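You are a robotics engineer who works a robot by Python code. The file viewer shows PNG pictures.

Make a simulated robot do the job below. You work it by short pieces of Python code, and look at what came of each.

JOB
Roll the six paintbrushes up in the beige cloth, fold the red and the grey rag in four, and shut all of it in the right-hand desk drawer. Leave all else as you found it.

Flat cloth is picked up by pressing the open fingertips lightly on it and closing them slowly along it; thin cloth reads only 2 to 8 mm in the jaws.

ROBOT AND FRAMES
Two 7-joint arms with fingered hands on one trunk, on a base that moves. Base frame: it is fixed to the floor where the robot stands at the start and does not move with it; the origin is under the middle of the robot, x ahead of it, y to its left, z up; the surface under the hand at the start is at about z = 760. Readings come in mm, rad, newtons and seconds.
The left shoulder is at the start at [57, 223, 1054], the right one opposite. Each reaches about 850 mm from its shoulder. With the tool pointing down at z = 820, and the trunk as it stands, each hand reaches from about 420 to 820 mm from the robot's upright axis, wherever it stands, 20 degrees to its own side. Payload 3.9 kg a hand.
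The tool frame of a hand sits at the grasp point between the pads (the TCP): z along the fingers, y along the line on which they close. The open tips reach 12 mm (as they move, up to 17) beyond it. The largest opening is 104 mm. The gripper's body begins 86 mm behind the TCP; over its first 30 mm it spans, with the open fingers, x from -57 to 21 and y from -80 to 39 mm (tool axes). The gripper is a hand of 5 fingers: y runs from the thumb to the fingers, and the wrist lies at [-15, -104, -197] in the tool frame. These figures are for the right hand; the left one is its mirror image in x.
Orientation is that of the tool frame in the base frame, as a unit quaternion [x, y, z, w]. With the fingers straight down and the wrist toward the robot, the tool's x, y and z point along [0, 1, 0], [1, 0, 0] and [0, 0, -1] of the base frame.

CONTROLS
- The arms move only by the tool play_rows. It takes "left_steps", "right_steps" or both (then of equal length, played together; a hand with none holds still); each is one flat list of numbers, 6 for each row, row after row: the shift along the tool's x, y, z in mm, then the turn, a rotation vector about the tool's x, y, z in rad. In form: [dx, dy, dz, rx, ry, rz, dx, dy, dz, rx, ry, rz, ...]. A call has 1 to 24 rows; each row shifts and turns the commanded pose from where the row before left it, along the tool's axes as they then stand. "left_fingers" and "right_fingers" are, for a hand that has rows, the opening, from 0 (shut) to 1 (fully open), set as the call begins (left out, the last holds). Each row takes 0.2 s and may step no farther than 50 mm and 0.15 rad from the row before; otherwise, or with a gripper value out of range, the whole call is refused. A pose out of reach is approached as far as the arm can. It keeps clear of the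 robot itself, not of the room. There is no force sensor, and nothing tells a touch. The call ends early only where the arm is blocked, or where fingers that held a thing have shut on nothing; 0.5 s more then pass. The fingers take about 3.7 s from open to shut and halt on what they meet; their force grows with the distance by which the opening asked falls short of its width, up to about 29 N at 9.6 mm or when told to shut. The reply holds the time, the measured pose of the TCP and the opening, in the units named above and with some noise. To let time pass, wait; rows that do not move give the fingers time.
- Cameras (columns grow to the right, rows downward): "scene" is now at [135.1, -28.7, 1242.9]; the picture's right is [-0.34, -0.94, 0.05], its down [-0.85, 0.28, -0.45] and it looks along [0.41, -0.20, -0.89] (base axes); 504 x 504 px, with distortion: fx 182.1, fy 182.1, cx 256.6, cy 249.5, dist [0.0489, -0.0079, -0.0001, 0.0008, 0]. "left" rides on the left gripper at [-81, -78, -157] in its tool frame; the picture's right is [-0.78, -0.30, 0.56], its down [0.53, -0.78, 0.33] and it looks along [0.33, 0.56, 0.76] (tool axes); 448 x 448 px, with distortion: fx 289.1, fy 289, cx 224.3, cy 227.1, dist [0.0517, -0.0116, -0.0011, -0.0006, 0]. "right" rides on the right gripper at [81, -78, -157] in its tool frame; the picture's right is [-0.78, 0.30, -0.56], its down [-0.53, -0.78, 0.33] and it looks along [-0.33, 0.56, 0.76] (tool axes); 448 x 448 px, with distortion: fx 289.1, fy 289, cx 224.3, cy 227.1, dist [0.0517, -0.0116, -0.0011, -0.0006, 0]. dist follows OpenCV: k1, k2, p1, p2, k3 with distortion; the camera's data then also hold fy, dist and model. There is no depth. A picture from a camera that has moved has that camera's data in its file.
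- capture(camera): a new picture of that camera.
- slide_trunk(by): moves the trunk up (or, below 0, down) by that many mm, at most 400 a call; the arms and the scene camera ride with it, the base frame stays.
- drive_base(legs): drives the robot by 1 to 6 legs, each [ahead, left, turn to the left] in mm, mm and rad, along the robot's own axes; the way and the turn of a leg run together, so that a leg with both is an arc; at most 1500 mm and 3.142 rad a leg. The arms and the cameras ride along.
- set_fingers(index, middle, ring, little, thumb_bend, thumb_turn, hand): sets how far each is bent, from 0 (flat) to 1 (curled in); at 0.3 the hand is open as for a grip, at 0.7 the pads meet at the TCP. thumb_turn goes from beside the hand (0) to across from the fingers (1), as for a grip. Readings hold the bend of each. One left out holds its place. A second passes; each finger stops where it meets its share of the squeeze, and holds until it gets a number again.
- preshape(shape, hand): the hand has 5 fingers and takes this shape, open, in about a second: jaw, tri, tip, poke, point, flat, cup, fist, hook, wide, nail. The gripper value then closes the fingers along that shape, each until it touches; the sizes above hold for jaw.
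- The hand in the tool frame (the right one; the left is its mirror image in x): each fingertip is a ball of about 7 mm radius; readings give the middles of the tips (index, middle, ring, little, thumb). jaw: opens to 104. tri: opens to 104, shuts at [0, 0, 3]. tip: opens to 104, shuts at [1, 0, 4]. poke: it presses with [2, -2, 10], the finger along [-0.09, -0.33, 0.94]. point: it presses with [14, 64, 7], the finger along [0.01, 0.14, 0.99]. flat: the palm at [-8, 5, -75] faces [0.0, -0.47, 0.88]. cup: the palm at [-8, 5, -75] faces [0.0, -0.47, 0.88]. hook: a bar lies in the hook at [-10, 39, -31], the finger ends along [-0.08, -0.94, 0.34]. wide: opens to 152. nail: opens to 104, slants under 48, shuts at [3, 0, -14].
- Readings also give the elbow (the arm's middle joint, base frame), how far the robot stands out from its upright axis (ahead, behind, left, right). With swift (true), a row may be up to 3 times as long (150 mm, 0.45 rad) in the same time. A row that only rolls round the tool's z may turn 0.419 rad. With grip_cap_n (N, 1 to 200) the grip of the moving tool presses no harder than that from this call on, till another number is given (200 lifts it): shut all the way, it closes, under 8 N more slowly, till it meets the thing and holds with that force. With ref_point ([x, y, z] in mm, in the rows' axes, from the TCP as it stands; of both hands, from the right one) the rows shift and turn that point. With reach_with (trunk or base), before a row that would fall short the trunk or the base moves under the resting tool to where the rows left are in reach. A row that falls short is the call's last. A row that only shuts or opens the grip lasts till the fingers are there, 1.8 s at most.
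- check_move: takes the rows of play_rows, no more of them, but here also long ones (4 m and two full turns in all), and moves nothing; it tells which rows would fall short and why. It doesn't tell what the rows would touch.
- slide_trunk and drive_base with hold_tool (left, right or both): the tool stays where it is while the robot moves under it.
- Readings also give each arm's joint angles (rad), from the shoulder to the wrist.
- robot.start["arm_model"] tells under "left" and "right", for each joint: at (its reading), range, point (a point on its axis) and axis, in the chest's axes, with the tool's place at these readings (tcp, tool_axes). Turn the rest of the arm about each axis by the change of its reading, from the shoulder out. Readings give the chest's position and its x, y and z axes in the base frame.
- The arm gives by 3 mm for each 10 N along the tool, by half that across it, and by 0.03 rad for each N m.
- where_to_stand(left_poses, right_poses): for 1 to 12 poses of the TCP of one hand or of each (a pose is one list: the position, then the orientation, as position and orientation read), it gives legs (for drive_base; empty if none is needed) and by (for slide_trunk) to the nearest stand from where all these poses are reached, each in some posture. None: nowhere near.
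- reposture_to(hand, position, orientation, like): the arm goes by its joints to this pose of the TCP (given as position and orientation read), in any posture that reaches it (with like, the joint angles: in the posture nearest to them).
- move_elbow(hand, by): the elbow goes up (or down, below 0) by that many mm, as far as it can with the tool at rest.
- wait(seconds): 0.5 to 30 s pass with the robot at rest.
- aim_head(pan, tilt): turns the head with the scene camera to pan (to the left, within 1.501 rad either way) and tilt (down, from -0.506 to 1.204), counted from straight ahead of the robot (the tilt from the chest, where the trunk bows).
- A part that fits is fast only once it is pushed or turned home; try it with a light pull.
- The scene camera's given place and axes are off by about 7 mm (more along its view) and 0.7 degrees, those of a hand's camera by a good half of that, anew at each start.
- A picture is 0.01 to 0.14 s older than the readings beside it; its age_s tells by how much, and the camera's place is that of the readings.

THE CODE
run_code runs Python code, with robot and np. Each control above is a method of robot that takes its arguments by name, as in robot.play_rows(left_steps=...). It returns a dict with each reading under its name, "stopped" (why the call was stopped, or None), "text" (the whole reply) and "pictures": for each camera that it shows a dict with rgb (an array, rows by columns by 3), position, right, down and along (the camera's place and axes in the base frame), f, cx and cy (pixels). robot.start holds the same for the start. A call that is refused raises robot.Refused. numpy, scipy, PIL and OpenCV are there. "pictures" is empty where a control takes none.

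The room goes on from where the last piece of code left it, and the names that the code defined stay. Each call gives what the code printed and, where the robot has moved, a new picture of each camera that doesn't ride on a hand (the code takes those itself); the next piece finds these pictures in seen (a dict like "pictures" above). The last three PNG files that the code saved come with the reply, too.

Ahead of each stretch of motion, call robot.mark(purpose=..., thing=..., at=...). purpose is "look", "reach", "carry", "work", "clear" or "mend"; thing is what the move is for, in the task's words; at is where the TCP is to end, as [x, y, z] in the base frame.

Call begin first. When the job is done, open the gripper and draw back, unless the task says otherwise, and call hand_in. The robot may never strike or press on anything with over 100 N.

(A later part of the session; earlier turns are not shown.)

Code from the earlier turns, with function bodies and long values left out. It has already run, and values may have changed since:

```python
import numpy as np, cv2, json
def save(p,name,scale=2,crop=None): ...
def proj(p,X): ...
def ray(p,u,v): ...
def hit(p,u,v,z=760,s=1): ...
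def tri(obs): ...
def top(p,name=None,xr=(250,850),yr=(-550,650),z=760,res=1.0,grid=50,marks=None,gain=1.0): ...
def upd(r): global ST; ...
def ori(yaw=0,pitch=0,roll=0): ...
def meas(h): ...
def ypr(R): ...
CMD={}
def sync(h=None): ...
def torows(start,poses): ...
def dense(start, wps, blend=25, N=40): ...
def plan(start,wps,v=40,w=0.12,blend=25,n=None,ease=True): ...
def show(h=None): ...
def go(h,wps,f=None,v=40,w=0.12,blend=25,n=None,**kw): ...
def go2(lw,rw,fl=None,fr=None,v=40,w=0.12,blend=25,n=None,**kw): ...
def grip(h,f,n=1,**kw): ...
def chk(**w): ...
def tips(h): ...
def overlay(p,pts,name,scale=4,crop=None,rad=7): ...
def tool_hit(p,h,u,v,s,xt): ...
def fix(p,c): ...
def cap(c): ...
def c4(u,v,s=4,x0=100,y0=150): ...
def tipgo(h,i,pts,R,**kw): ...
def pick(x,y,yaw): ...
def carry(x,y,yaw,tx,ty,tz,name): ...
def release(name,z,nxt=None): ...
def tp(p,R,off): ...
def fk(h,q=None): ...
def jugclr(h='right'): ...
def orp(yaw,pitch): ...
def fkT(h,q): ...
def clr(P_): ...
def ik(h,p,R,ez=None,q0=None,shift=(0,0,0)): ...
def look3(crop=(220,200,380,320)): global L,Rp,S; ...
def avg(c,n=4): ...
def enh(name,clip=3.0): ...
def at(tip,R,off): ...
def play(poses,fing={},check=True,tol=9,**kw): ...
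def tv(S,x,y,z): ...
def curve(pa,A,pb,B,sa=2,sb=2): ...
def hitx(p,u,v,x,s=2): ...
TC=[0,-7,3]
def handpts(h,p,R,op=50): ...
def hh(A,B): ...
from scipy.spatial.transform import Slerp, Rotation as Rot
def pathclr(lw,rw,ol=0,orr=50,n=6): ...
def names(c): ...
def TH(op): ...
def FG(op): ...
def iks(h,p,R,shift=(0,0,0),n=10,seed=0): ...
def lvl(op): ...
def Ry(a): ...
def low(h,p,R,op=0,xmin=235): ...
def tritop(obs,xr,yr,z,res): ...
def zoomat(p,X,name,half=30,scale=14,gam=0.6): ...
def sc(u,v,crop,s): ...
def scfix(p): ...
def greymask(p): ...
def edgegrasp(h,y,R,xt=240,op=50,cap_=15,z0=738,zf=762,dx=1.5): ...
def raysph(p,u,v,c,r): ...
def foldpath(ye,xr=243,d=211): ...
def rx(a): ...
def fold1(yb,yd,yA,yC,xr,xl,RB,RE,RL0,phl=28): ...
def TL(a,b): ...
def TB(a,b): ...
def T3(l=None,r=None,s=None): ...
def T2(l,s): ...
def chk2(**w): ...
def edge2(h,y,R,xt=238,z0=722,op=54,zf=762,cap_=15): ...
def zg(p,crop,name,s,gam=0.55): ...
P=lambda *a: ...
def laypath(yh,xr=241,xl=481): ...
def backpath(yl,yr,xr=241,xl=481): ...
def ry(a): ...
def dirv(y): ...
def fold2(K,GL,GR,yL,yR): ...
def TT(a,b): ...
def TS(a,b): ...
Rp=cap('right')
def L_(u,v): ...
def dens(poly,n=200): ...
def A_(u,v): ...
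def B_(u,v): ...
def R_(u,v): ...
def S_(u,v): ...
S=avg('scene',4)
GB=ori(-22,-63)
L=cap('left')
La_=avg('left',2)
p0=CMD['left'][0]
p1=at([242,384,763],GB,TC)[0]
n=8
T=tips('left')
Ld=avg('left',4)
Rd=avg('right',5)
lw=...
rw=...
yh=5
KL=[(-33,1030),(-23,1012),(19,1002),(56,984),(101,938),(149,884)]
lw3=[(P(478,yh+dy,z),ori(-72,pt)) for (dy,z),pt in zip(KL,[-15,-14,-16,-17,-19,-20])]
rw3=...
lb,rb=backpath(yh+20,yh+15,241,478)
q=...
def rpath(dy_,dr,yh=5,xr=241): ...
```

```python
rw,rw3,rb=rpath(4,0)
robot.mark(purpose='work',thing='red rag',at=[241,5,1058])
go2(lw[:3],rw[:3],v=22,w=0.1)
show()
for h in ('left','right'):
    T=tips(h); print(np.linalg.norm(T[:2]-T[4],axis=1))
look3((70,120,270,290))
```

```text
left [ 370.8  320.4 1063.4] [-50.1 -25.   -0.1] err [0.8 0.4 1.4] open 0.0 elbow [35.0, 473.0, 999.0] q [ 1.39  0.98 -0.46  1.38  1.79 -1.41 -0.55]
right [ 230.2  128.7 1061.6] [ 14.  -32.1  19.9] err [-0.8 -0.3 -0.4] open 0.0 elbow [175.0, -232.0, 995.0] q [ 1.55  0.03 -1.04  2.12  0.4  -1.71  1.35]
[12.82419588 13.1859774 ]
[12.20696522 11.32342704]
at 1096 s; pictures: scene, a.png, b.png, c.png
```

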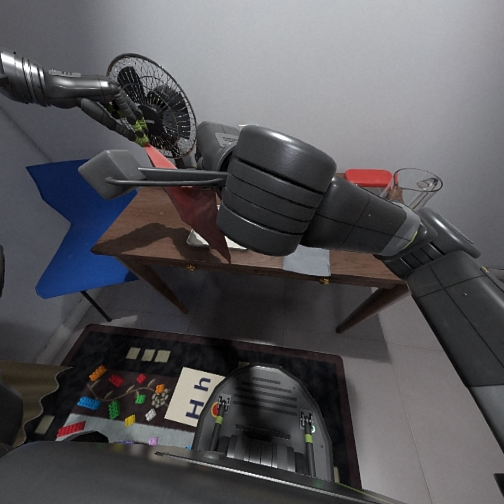

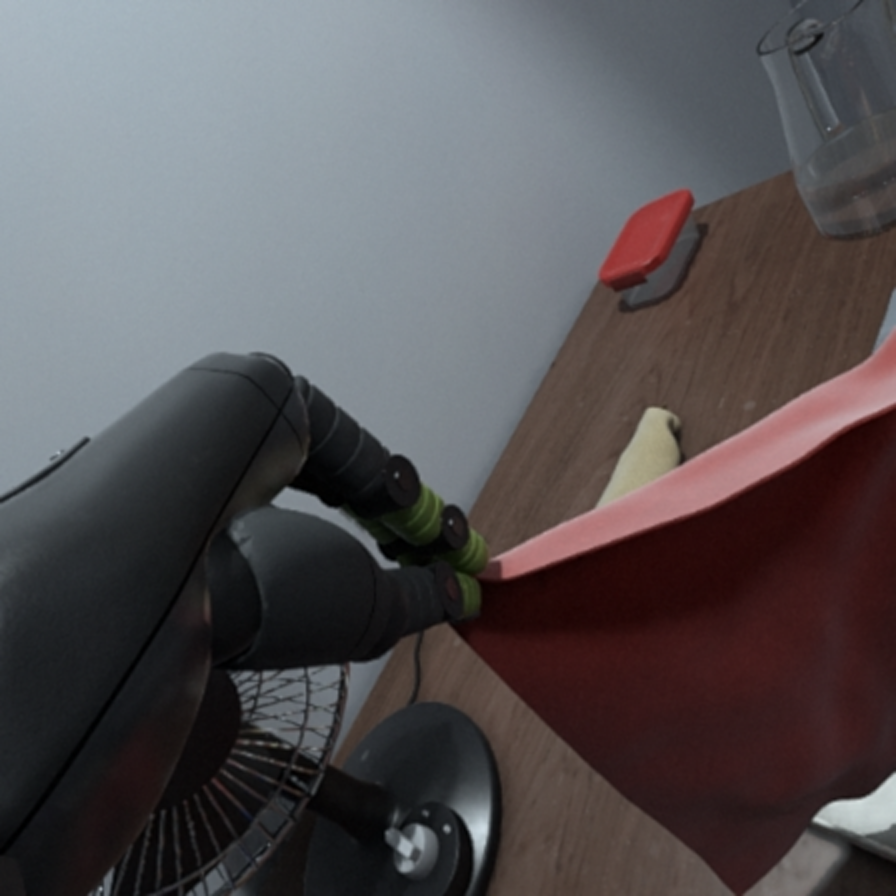

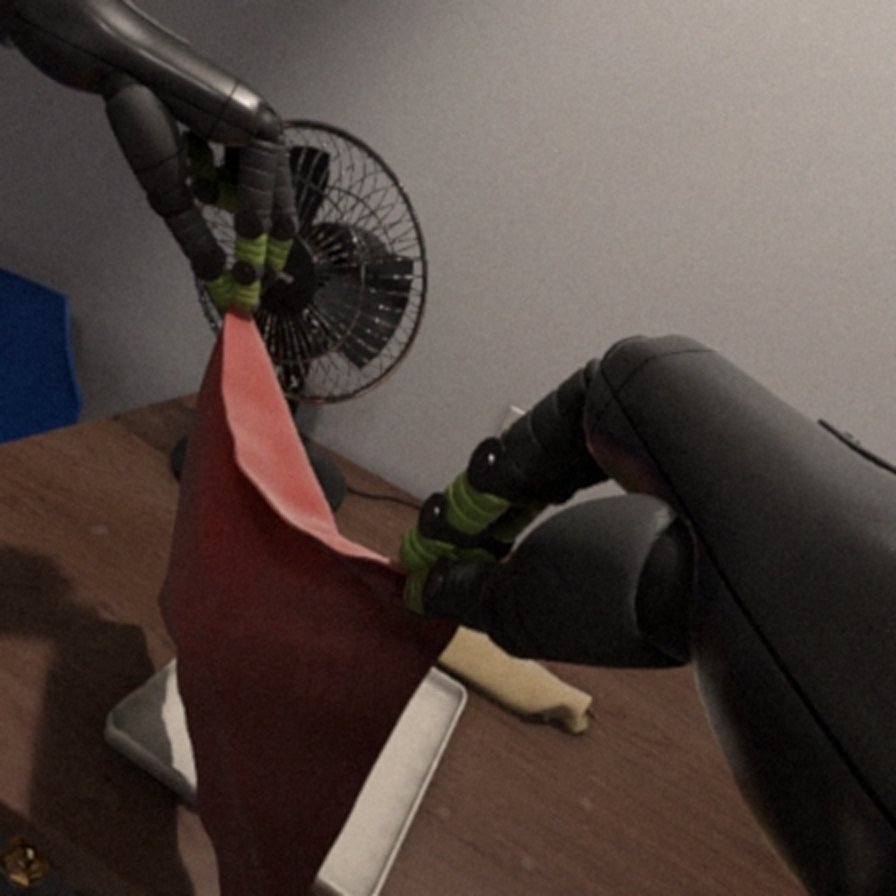

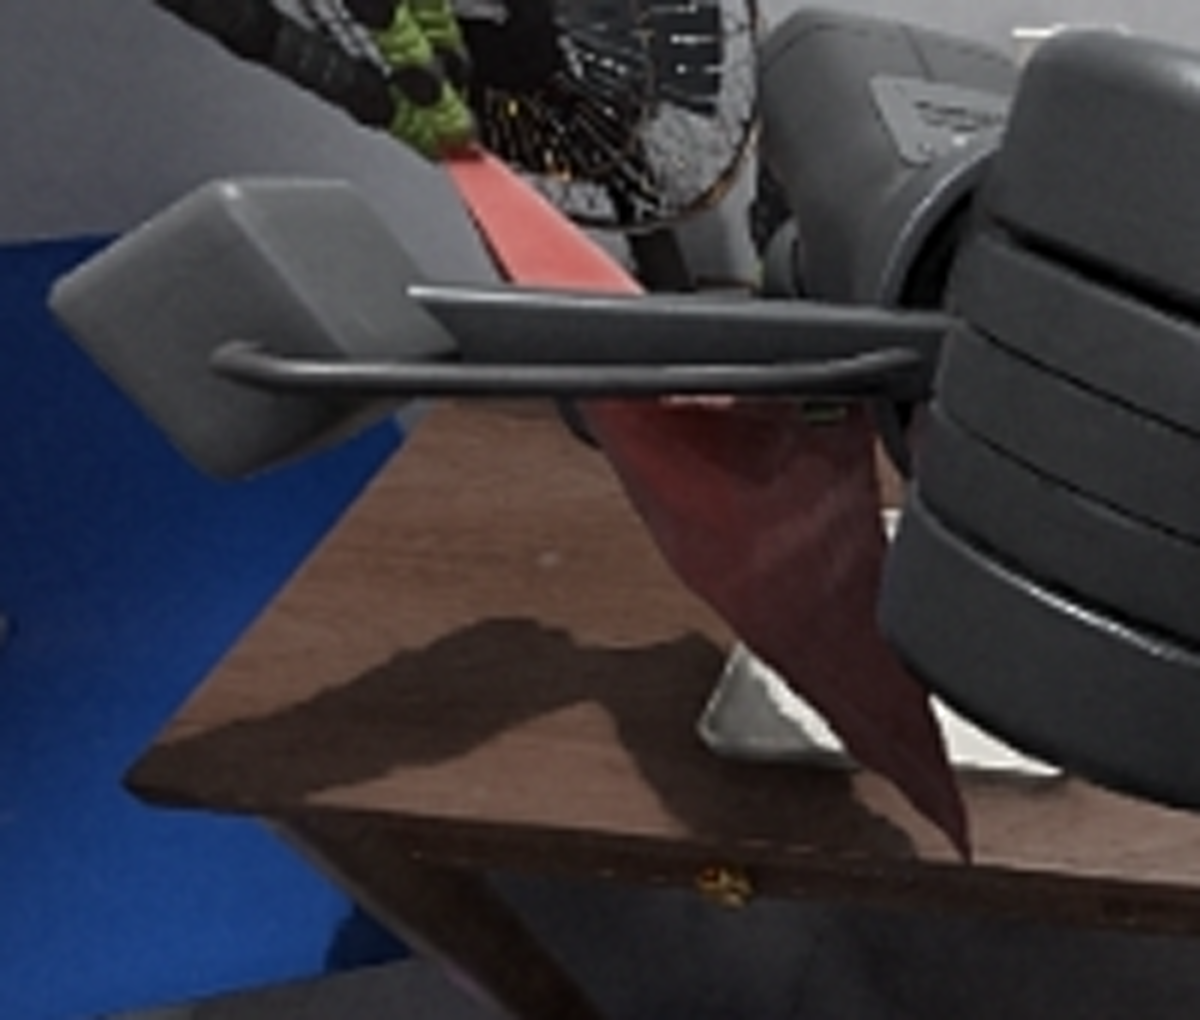

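```python
XR,XL=238,480
rw,rw3,rb=rpath(4,0,5,XR)
lw=[(P(450,169,1062),ori(-64,-19)),(P(XL,5,1058),ori(-72,-17))]
rw=[(P(231,72,1062),rw[3][1]),rw[4]]
print([round(np.linalg.norm(a[0]-b[0])) for a,b in zip(lw,rw)],chk2(left=lw,right=rw))
# keep the spacing on the arc
def arcpath(l0,r0,l1,r1,n):
    m0=(l0[0]+r0[0])/2; m1=(l1[0]+r1[0])/2; d0=l0[0]-r0[0]; d1=l1[0]-r1[0]
    a0=np.arctan2(d0[1],d0[0]); a1=np.arctan2(d1[1],d1[0]); A=[];B=[]
    for t in np.linspace(0,1,n+1)[1:]:
        Ln=np.linalg.norm(d0[:2])*(1-t)+np.linalg.norm(d1[:2])*t; a=a0*(1-t)+a1*t; m=m0*(1-t)+m1*t
        d=P(Ln*np.cos(a),Ln*np.sin(a),d0[2]*(1-t)+d1[2]*t)
        A.append((m+d/2,Slerp([0,1],Rot.concatenate([l0[1],l1[1]]))(t))); B.append((m-d/2,Slerp([0,1],Rot.concatenate([r0[1],r1[1]]))(t)))
    return A,B
A,B=arcpath(CMD['left'],CMD['right'],lw[-1],rw[-1],16)
print(chk2(left=A,right=B),min(pathclr(A,B,0,0,2)))
play({'left':A,'right':B})
robot.wait(seconds=0.7)
show()
for h in ('left','right'):
    T=tips(h); print(np.linalg.norm(T[:2]-T[4],axis=1))
look3((170,120,370,290))
```

```text
[240, 242] every row is in reach
every row is in reach 160
left [ 480.4    5.  1059.4] [-72.  -17.   -0.1] err [0.4 0.  1.4] open 0.0 elbow [176.0, 228.0, 1088.0] q [ 1.82  0.11 -0.76  0.56  1.6  -1.42 -0.82]
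right [ 237.5    4.9 1057.7] [-42.1  -6.1  50.1] err [-0.5 -0.1 -0.3] open 0.0 elbow [162.0, -313.0, 1124.0] q [ 1.97  0.28 -1.32  2.29  0.84 -2.02  2.73]
[12.85145906 14.20457673]
[12.1856473  11.30884609]
at 1103 s; pictures: scene, a.png, b.png, c.png
```

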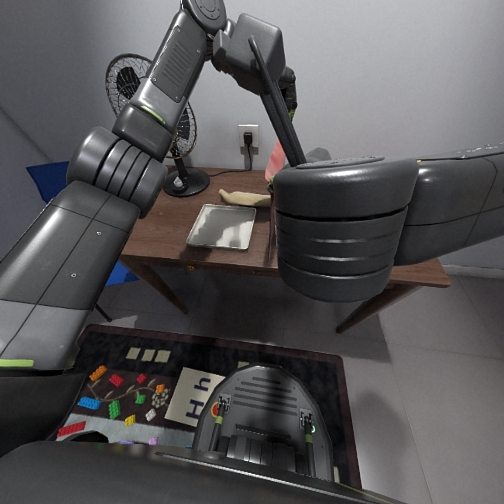

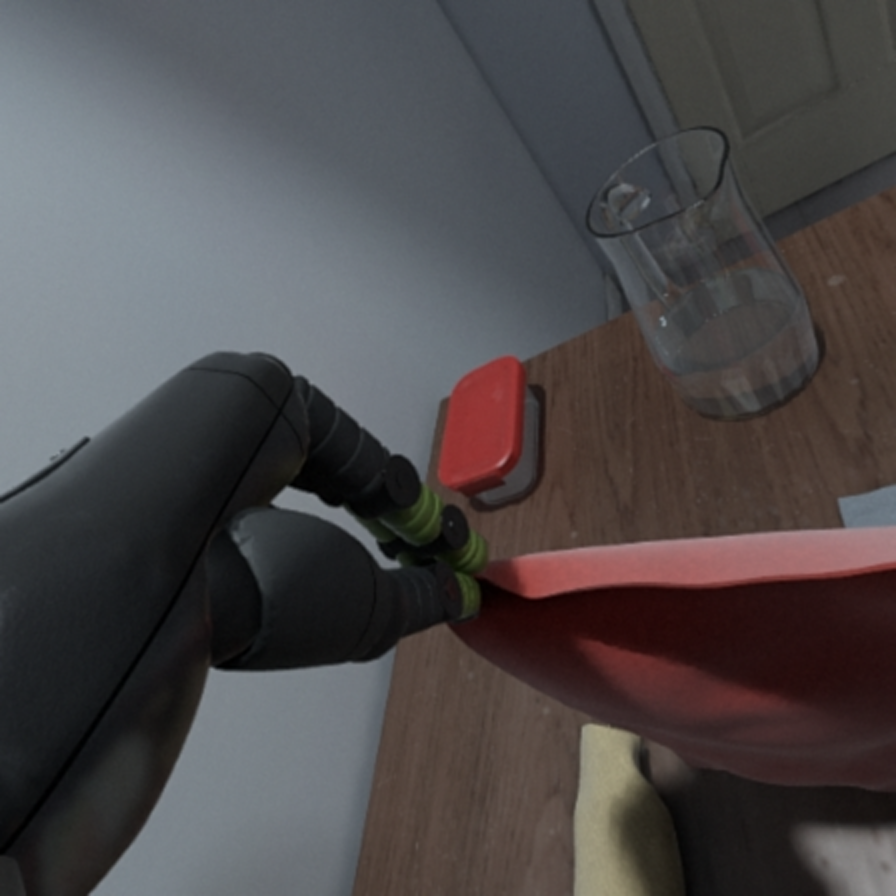

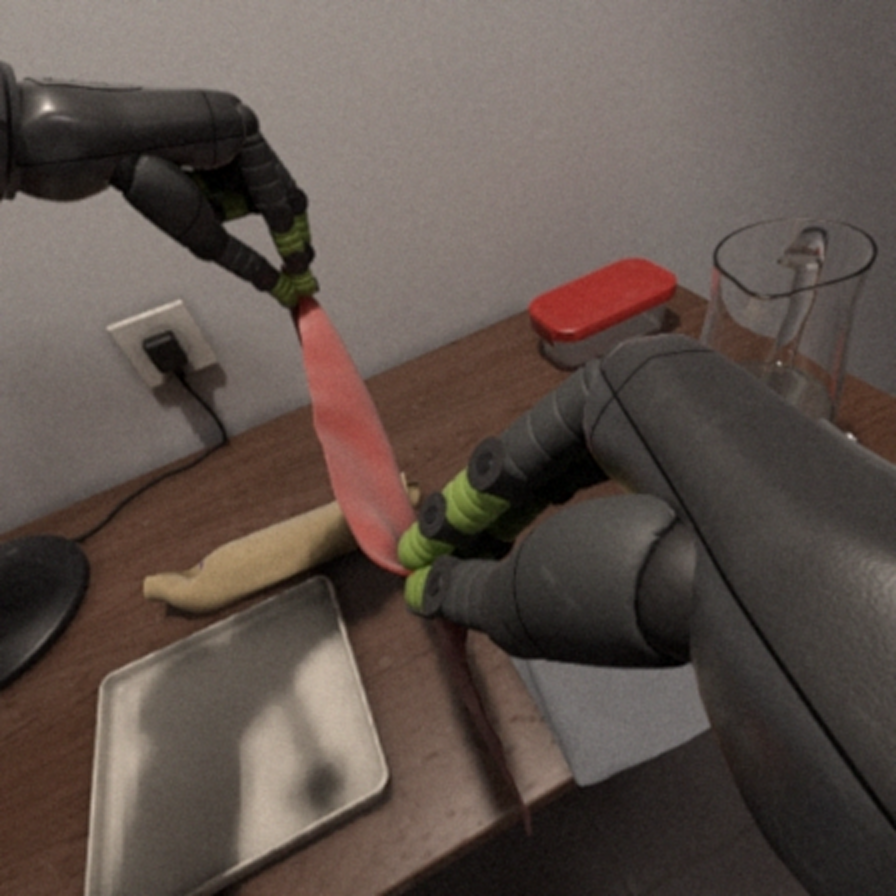

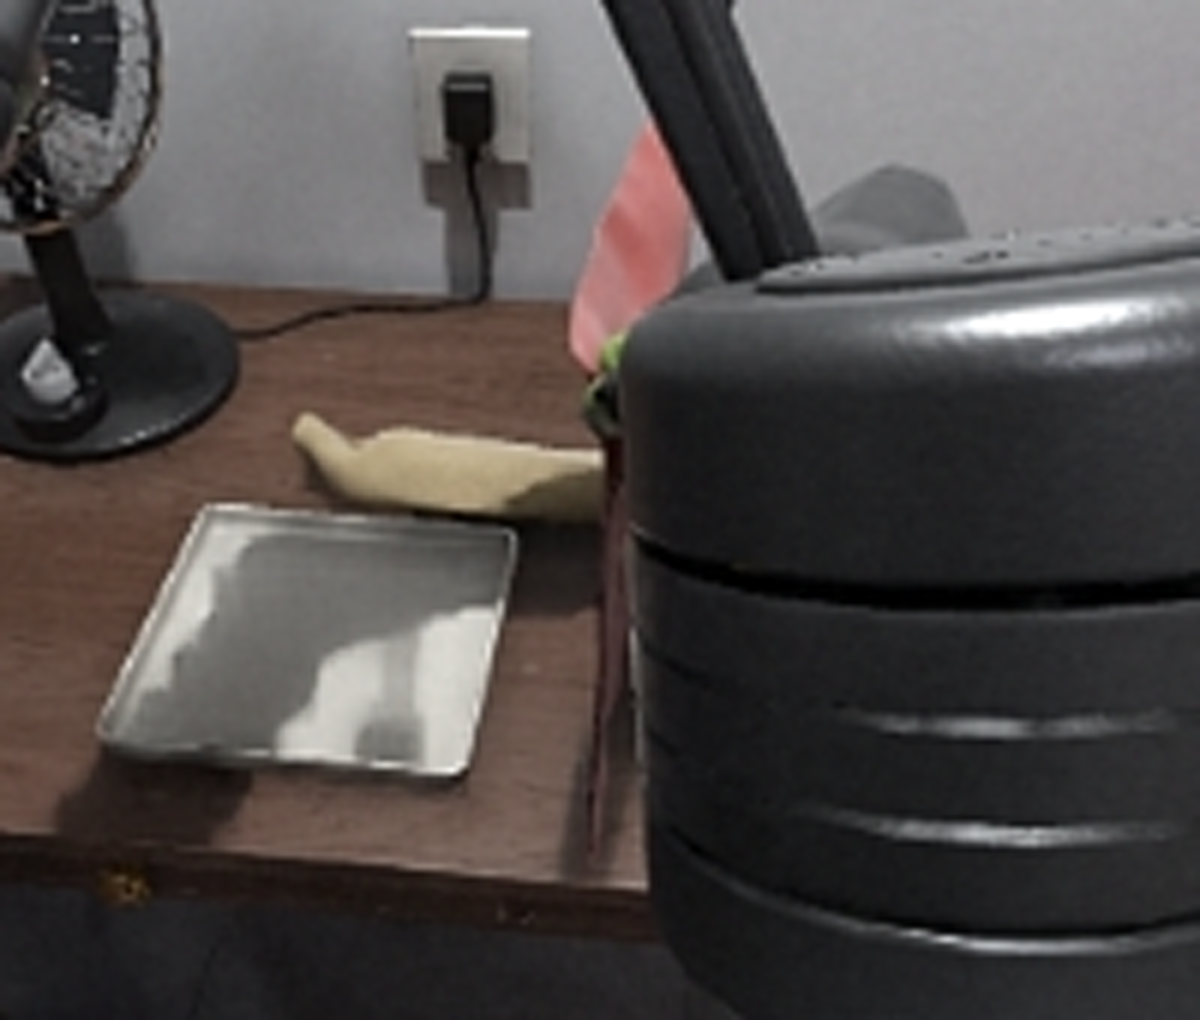

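```python
Sf=scfix(S)
X,e=tri([(Rp,530,832,2),(Sf,*sc(590,860,(170,120),6),1)]); print(X,e)
for z in (770,780,790,800,810): print(hit(Rp,530,832,z,2).round(),hit(Sf,*sc(590,860,(170,120),6),z).round())
print('grey',hit(Rp,582,783,765,2).round(),hit(Rp,512,660,765,2).round(),hit(L,840,497,768,2).round())
print('tray',hit(Rp,388,785,777,2).round(),hit(Rp,325,578,777,2).round(), 'edge',hit(Rp,450,858,760,2).round(),hit(Rp,560,790,760,2).round())
print('roll',hit(L,640,735,775,2).round(),hit(L,682,880,770,2).round())
zg(Rp,(190,280,320,440),'a.png',7,0.7)
```

```text
[219.17871697  10.62097576 829.34782905] [2.04722154069152, 2.047221540691531]
[234.  12. 770.] [257.  10. 770.]
[231.  12. 780.] [250.  10. 780.]
[229.  12. 790.] [244.  10. 790.]
[226.  12. 800.] [238.   9. 800.]
[224.  12. 810.] [232.   9. 810.]
grey [244. -33. 765.] [343. -31. 765.] [ 387. -173.  768.]
tray [299.  88. 777.] [495.  89. 777.] edge [246.  66. 760.] [249. -18. 760.]
roll [540. -22. 775.] [524.  55. 770.]
at 1103 s; pictures: a.png
```

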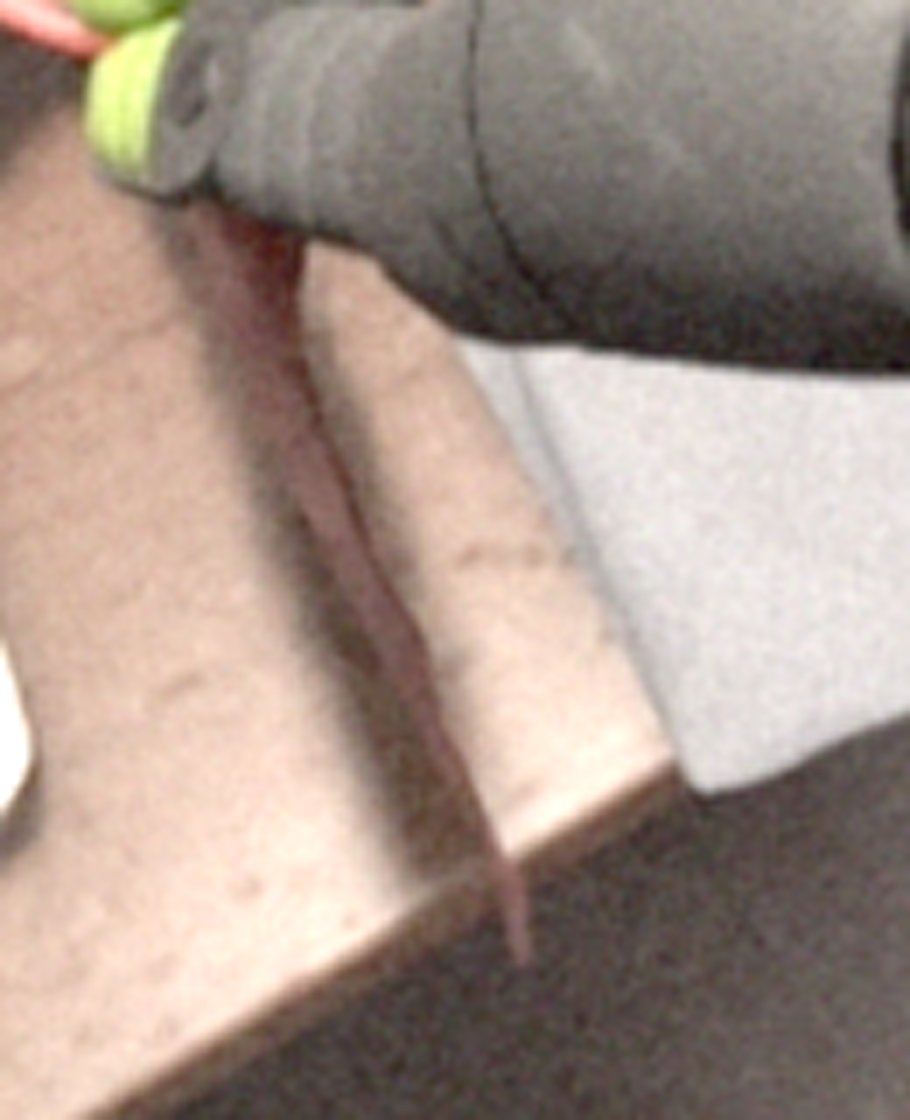

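```python
KL2=[(-24,1012),(-15,989),(24,979),(58,961),(100,920),(140,872)]
O=[(-43,-6,50),(-42,-6,50),(-40,-8,51),(-37,-10,52),(-34,-14,53),(-32,-18,54)]
XR,XL=237,481
lw3=[(P(XL,y,z),ori(-72,pt)) for (y,z),pt in zip(KL2,[-16,-14,-16,-17,-19,-20])]
rw3=[(P(XR,y,z),ori(*o)) for (y,z),o in zip(KL2,O)]
print(chk2(left=lw3,right=rw3))
robot.mark(purpose='work',thing='red rag',at=[XR,140,872])
go2(lw3,rw3,v=14,w=0.1,blend=12)
show()
for h in ('left','right'):
    T=tips(h); print(np.linalg.norm(T[:2]-T[4],axis=1))
look3((170,160,330,290))
```

```text
every row is in reach
left [481.  139.6 873.6] [-71.8 -19.7  -0.1] err [ 0.  -0.4  1.6] open 0.0 elbow [145.0, 322.0, 960.0] q [ 1.4   0.4  -0.66  0.78  1.66 -1.36 -1.11]
right [236.8 139.3 871.6] [-32.1 -18.1  54.1] err [-0.2 -0.7 -0.4] open 0.0 elbow [159.0, -211.0, 936.0] q [ 1.4  -0.03 -1.73  2.   -0.1  -1.88  2.56]
[12.91626881 14.28355698]
[12.18113295 11.18257573]
at 1109 s; pictures: scene, a.png, b.png, c.png
```

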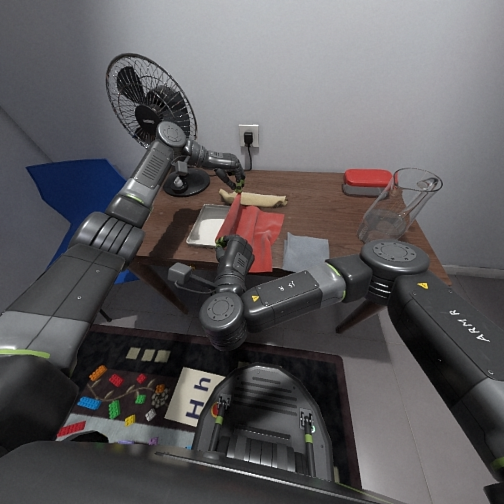

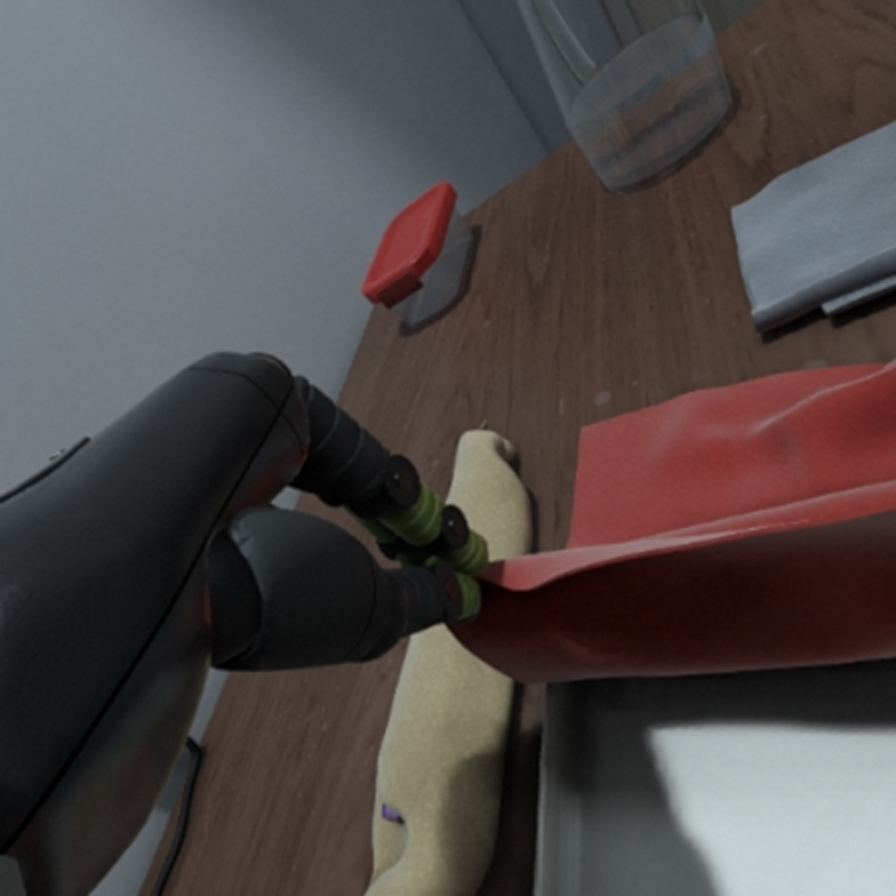

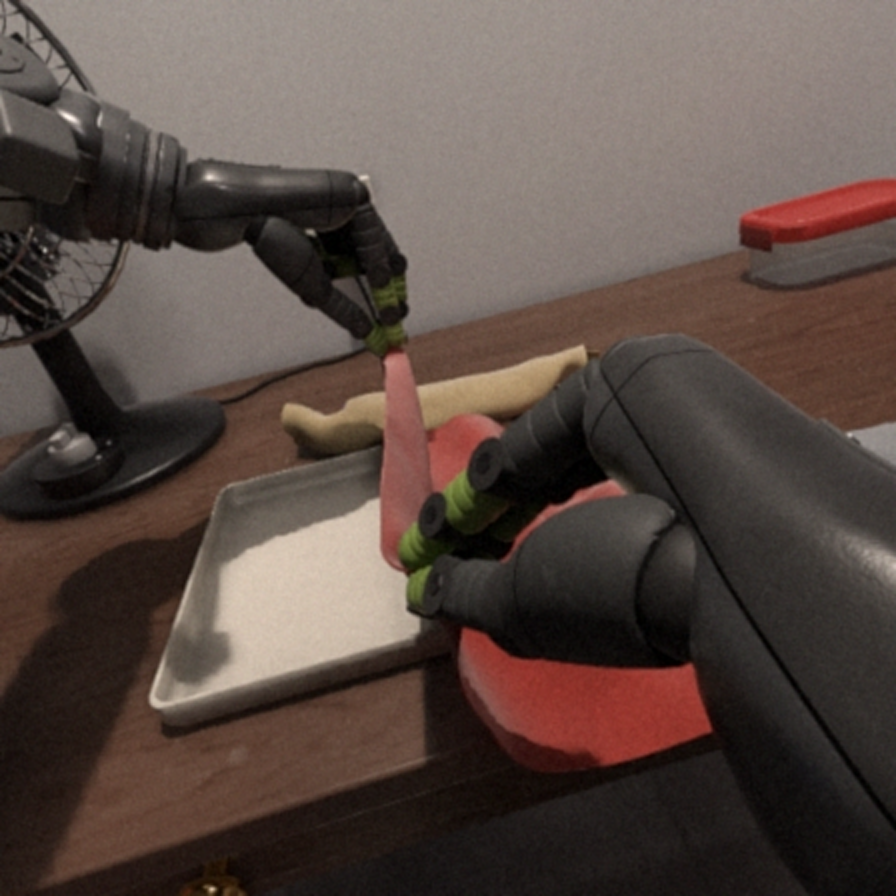

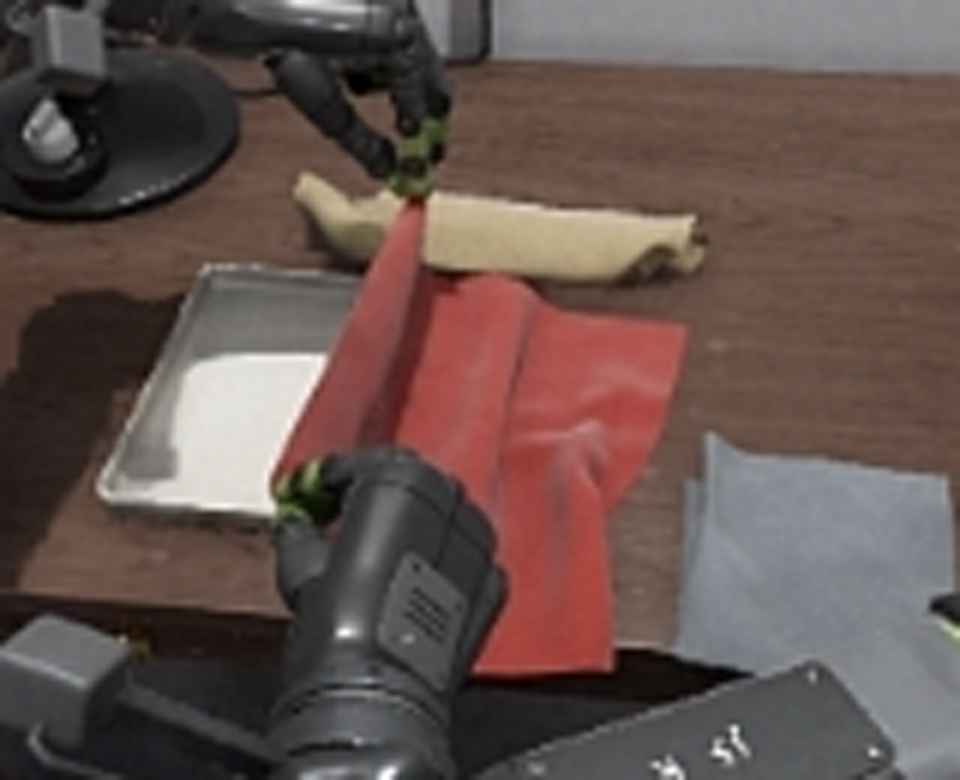

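```python
S=avg('scene',5); L=avg('left',3); Sf=scfix(S)
for n,(u,v) in dict(far=(685,325),m1=(655,450),mid=(605,505),m2=(610,580),near=(613,668),greyFL=(708,432),greyNL=(678,655)).items(): print(n,hit(Sf,*sc(u,v,(170,160),6),761).round())
for n,(u,v) in dict(far=(583,428),a=(700,390),b=(790,372),c=(880,365),greyFL=(757,330)).items(): print(n,hit(L,u,v,761,2).round())
zg(L,(260,140,448,300),'a.png',6,0.7); top(Sf,'b.png',(180,620),(-200,320),762,0.5)
```

```text
far [491. -26. 761.]
m1 [383. -14. 761.]
mid [339.  11. 761.]
m2 [288.   4. 761.]
near [235.  -3. 761.]
greyFL [401. -44. 761.]
greyNL [247. -35. 761.]
far [495. -24. 761.]
a [424. -20. 761.]
b [382.  -9. 761.]
c [350.   5. 761.]
greyFL [391. -49. 761.]
at 1109 s; pictures: a.png, b.png
```

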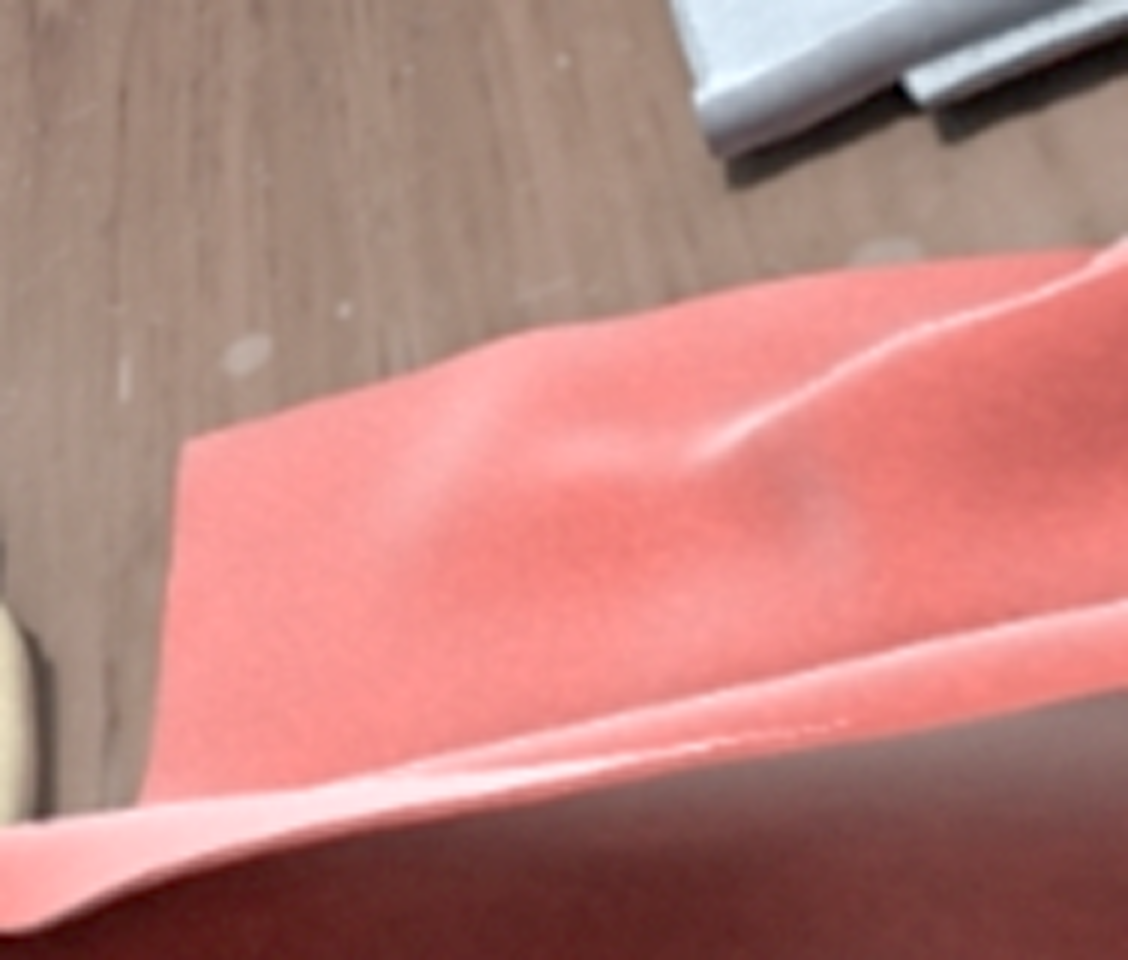

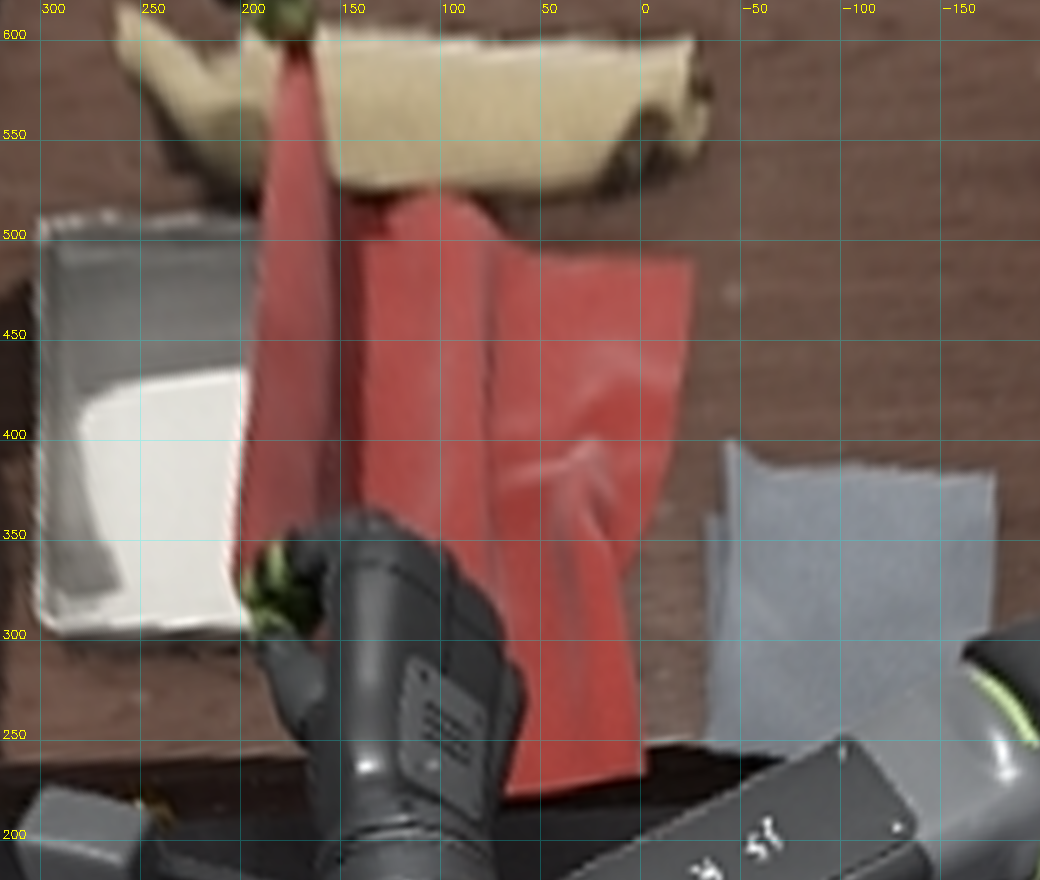

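```python
lw4=[(P(XL,165,886),ori(-72,-19)),(P(XL,190,892),ori(-72,-19))]
rw4=[(P(XR,165,886),ori(-30,-18,54)),(P(XR,190,892),ori(-28,-18,54))]
print(chk2(left=lw4,right=rw4))
robot.mark(purpose='mend',thing='red rag',at=[XR,190,892])
go2(lw4,rw4,v=10,w=0.1,blend=12)
S=avg('scene',5); L=avg('left',3); Rp=avg('right',3); Sf=scfix(S)
zg(L,(240,110,448,330),'a.png',5,0.7); top(Sf,'b.png',(180,620),(-200,320),762,0.5); save(Rp,'c.png',2)
```

```text
every row is in reach
at 1111 s; pictures: scene, a.png, b.png, c.png
```

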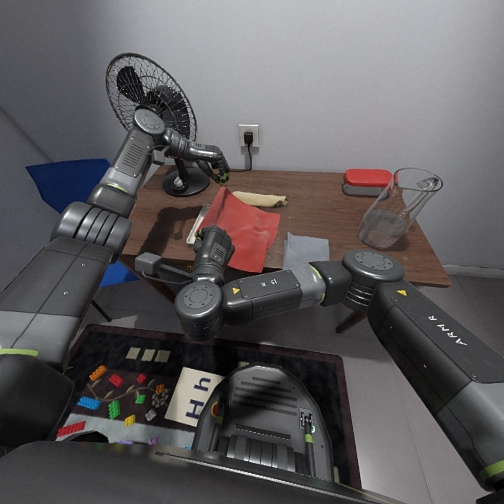

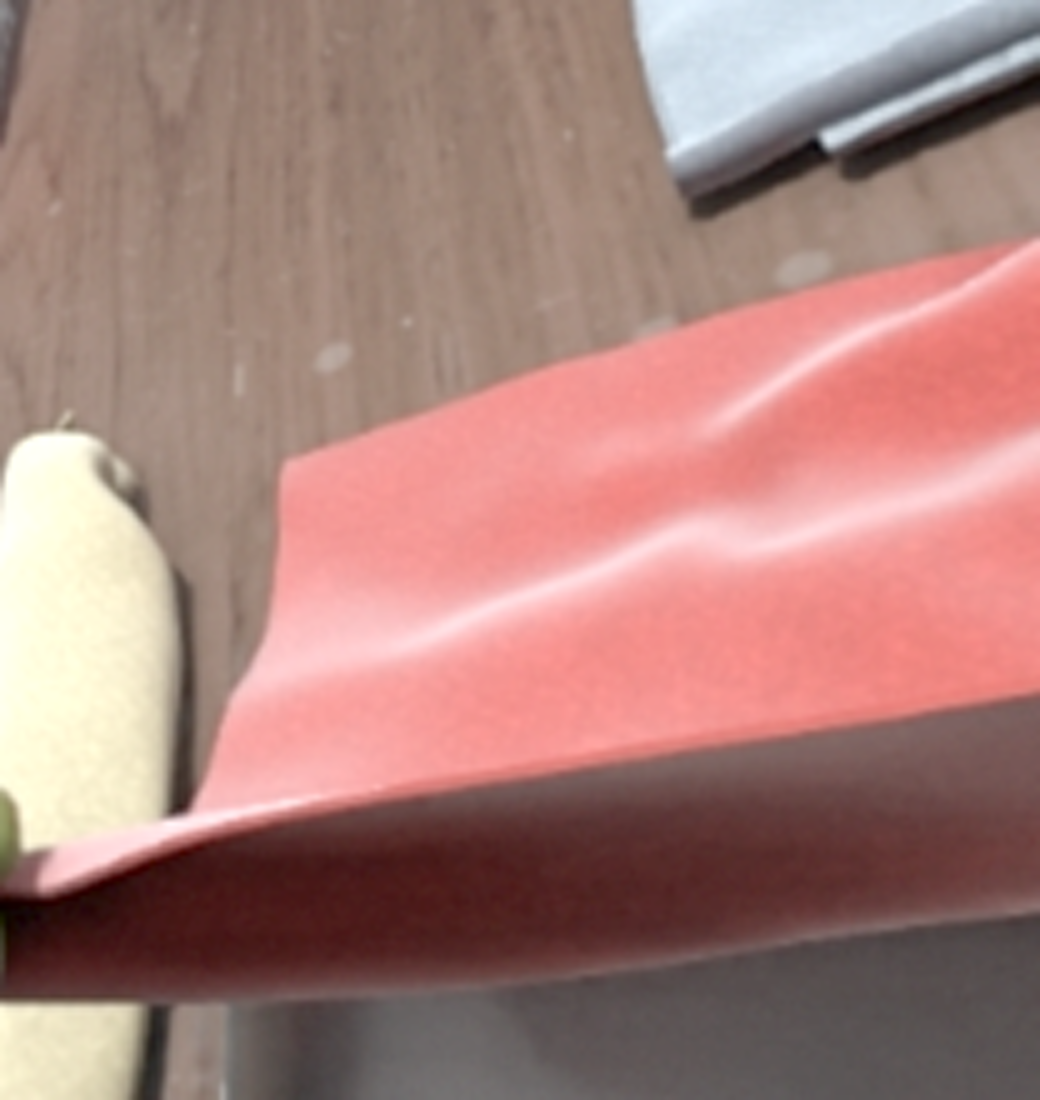

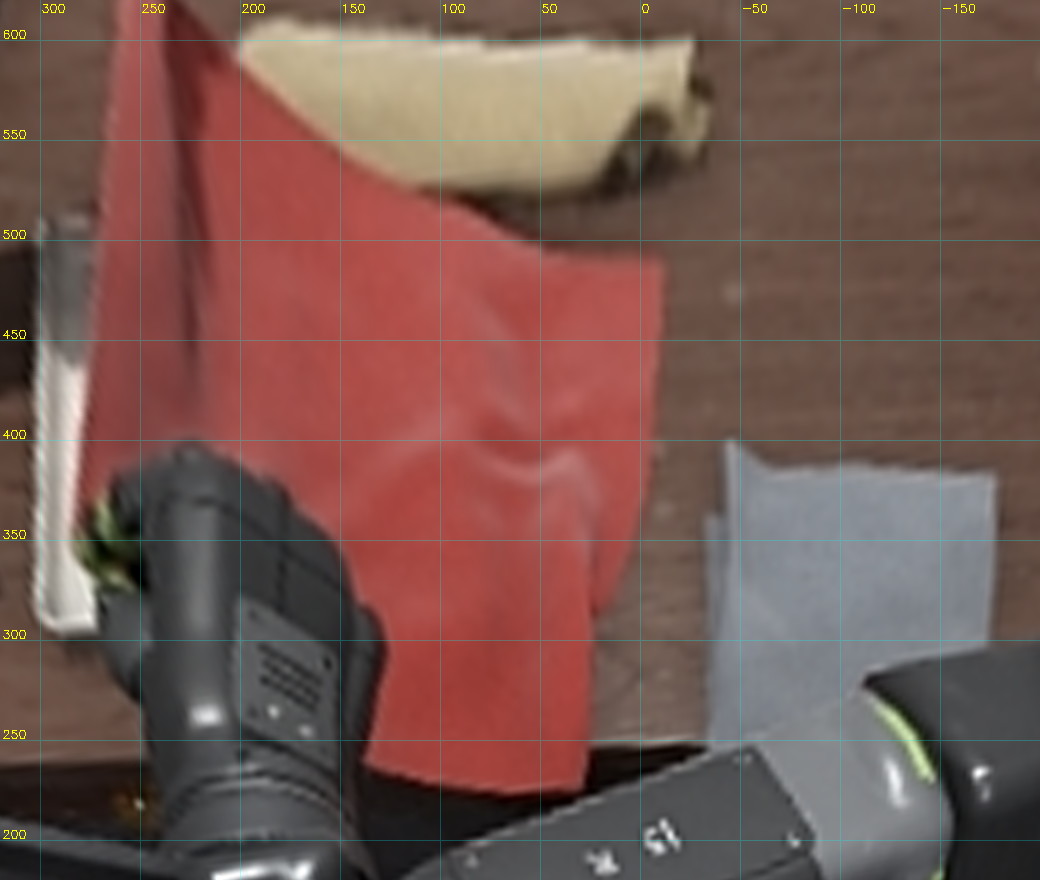

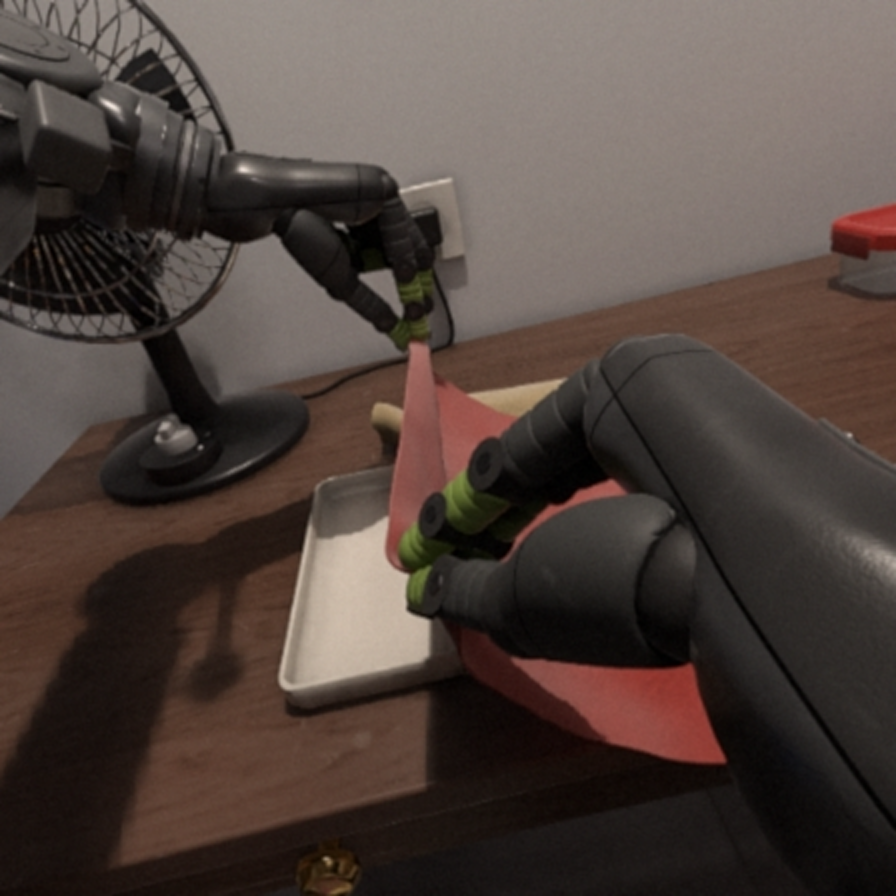

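```python
KU=[(150,935),(95,985),(35,1025),(-10,1040),(-30,1034)]
OU=[(-32,-16,54),(-36,-12,52),(-40,-8,51),(-42,-6,50),(-43,-6,50)]
lwu=[(P(XL,y,z),ori(-72,-16)) for (y,z) in KU]; rwu=[(P(XR,y,z),ori(*o)) for (y,z),o in zip(KU,OU)]
print(chk2(left=lwu,right=rwu))
robot.mark(purpose='mend',thing='red rag',at=[XR,-30,1034])
go2(lwu,rwu,v=20,w=0.1,blend=15)
robot.wait(seconds=0.6)
for h in ('left','right'):
    T=tips(h); print(np.linalg.norm(T[:2]-T[4],axis=1))
look3((200,160,330,290))
```

```text
every row is in reach
[12.83666623 14.22462653]
[12.09214621 13.40037313]
at 1116 s; pictures: scene, a.png, b.png, c.png
```

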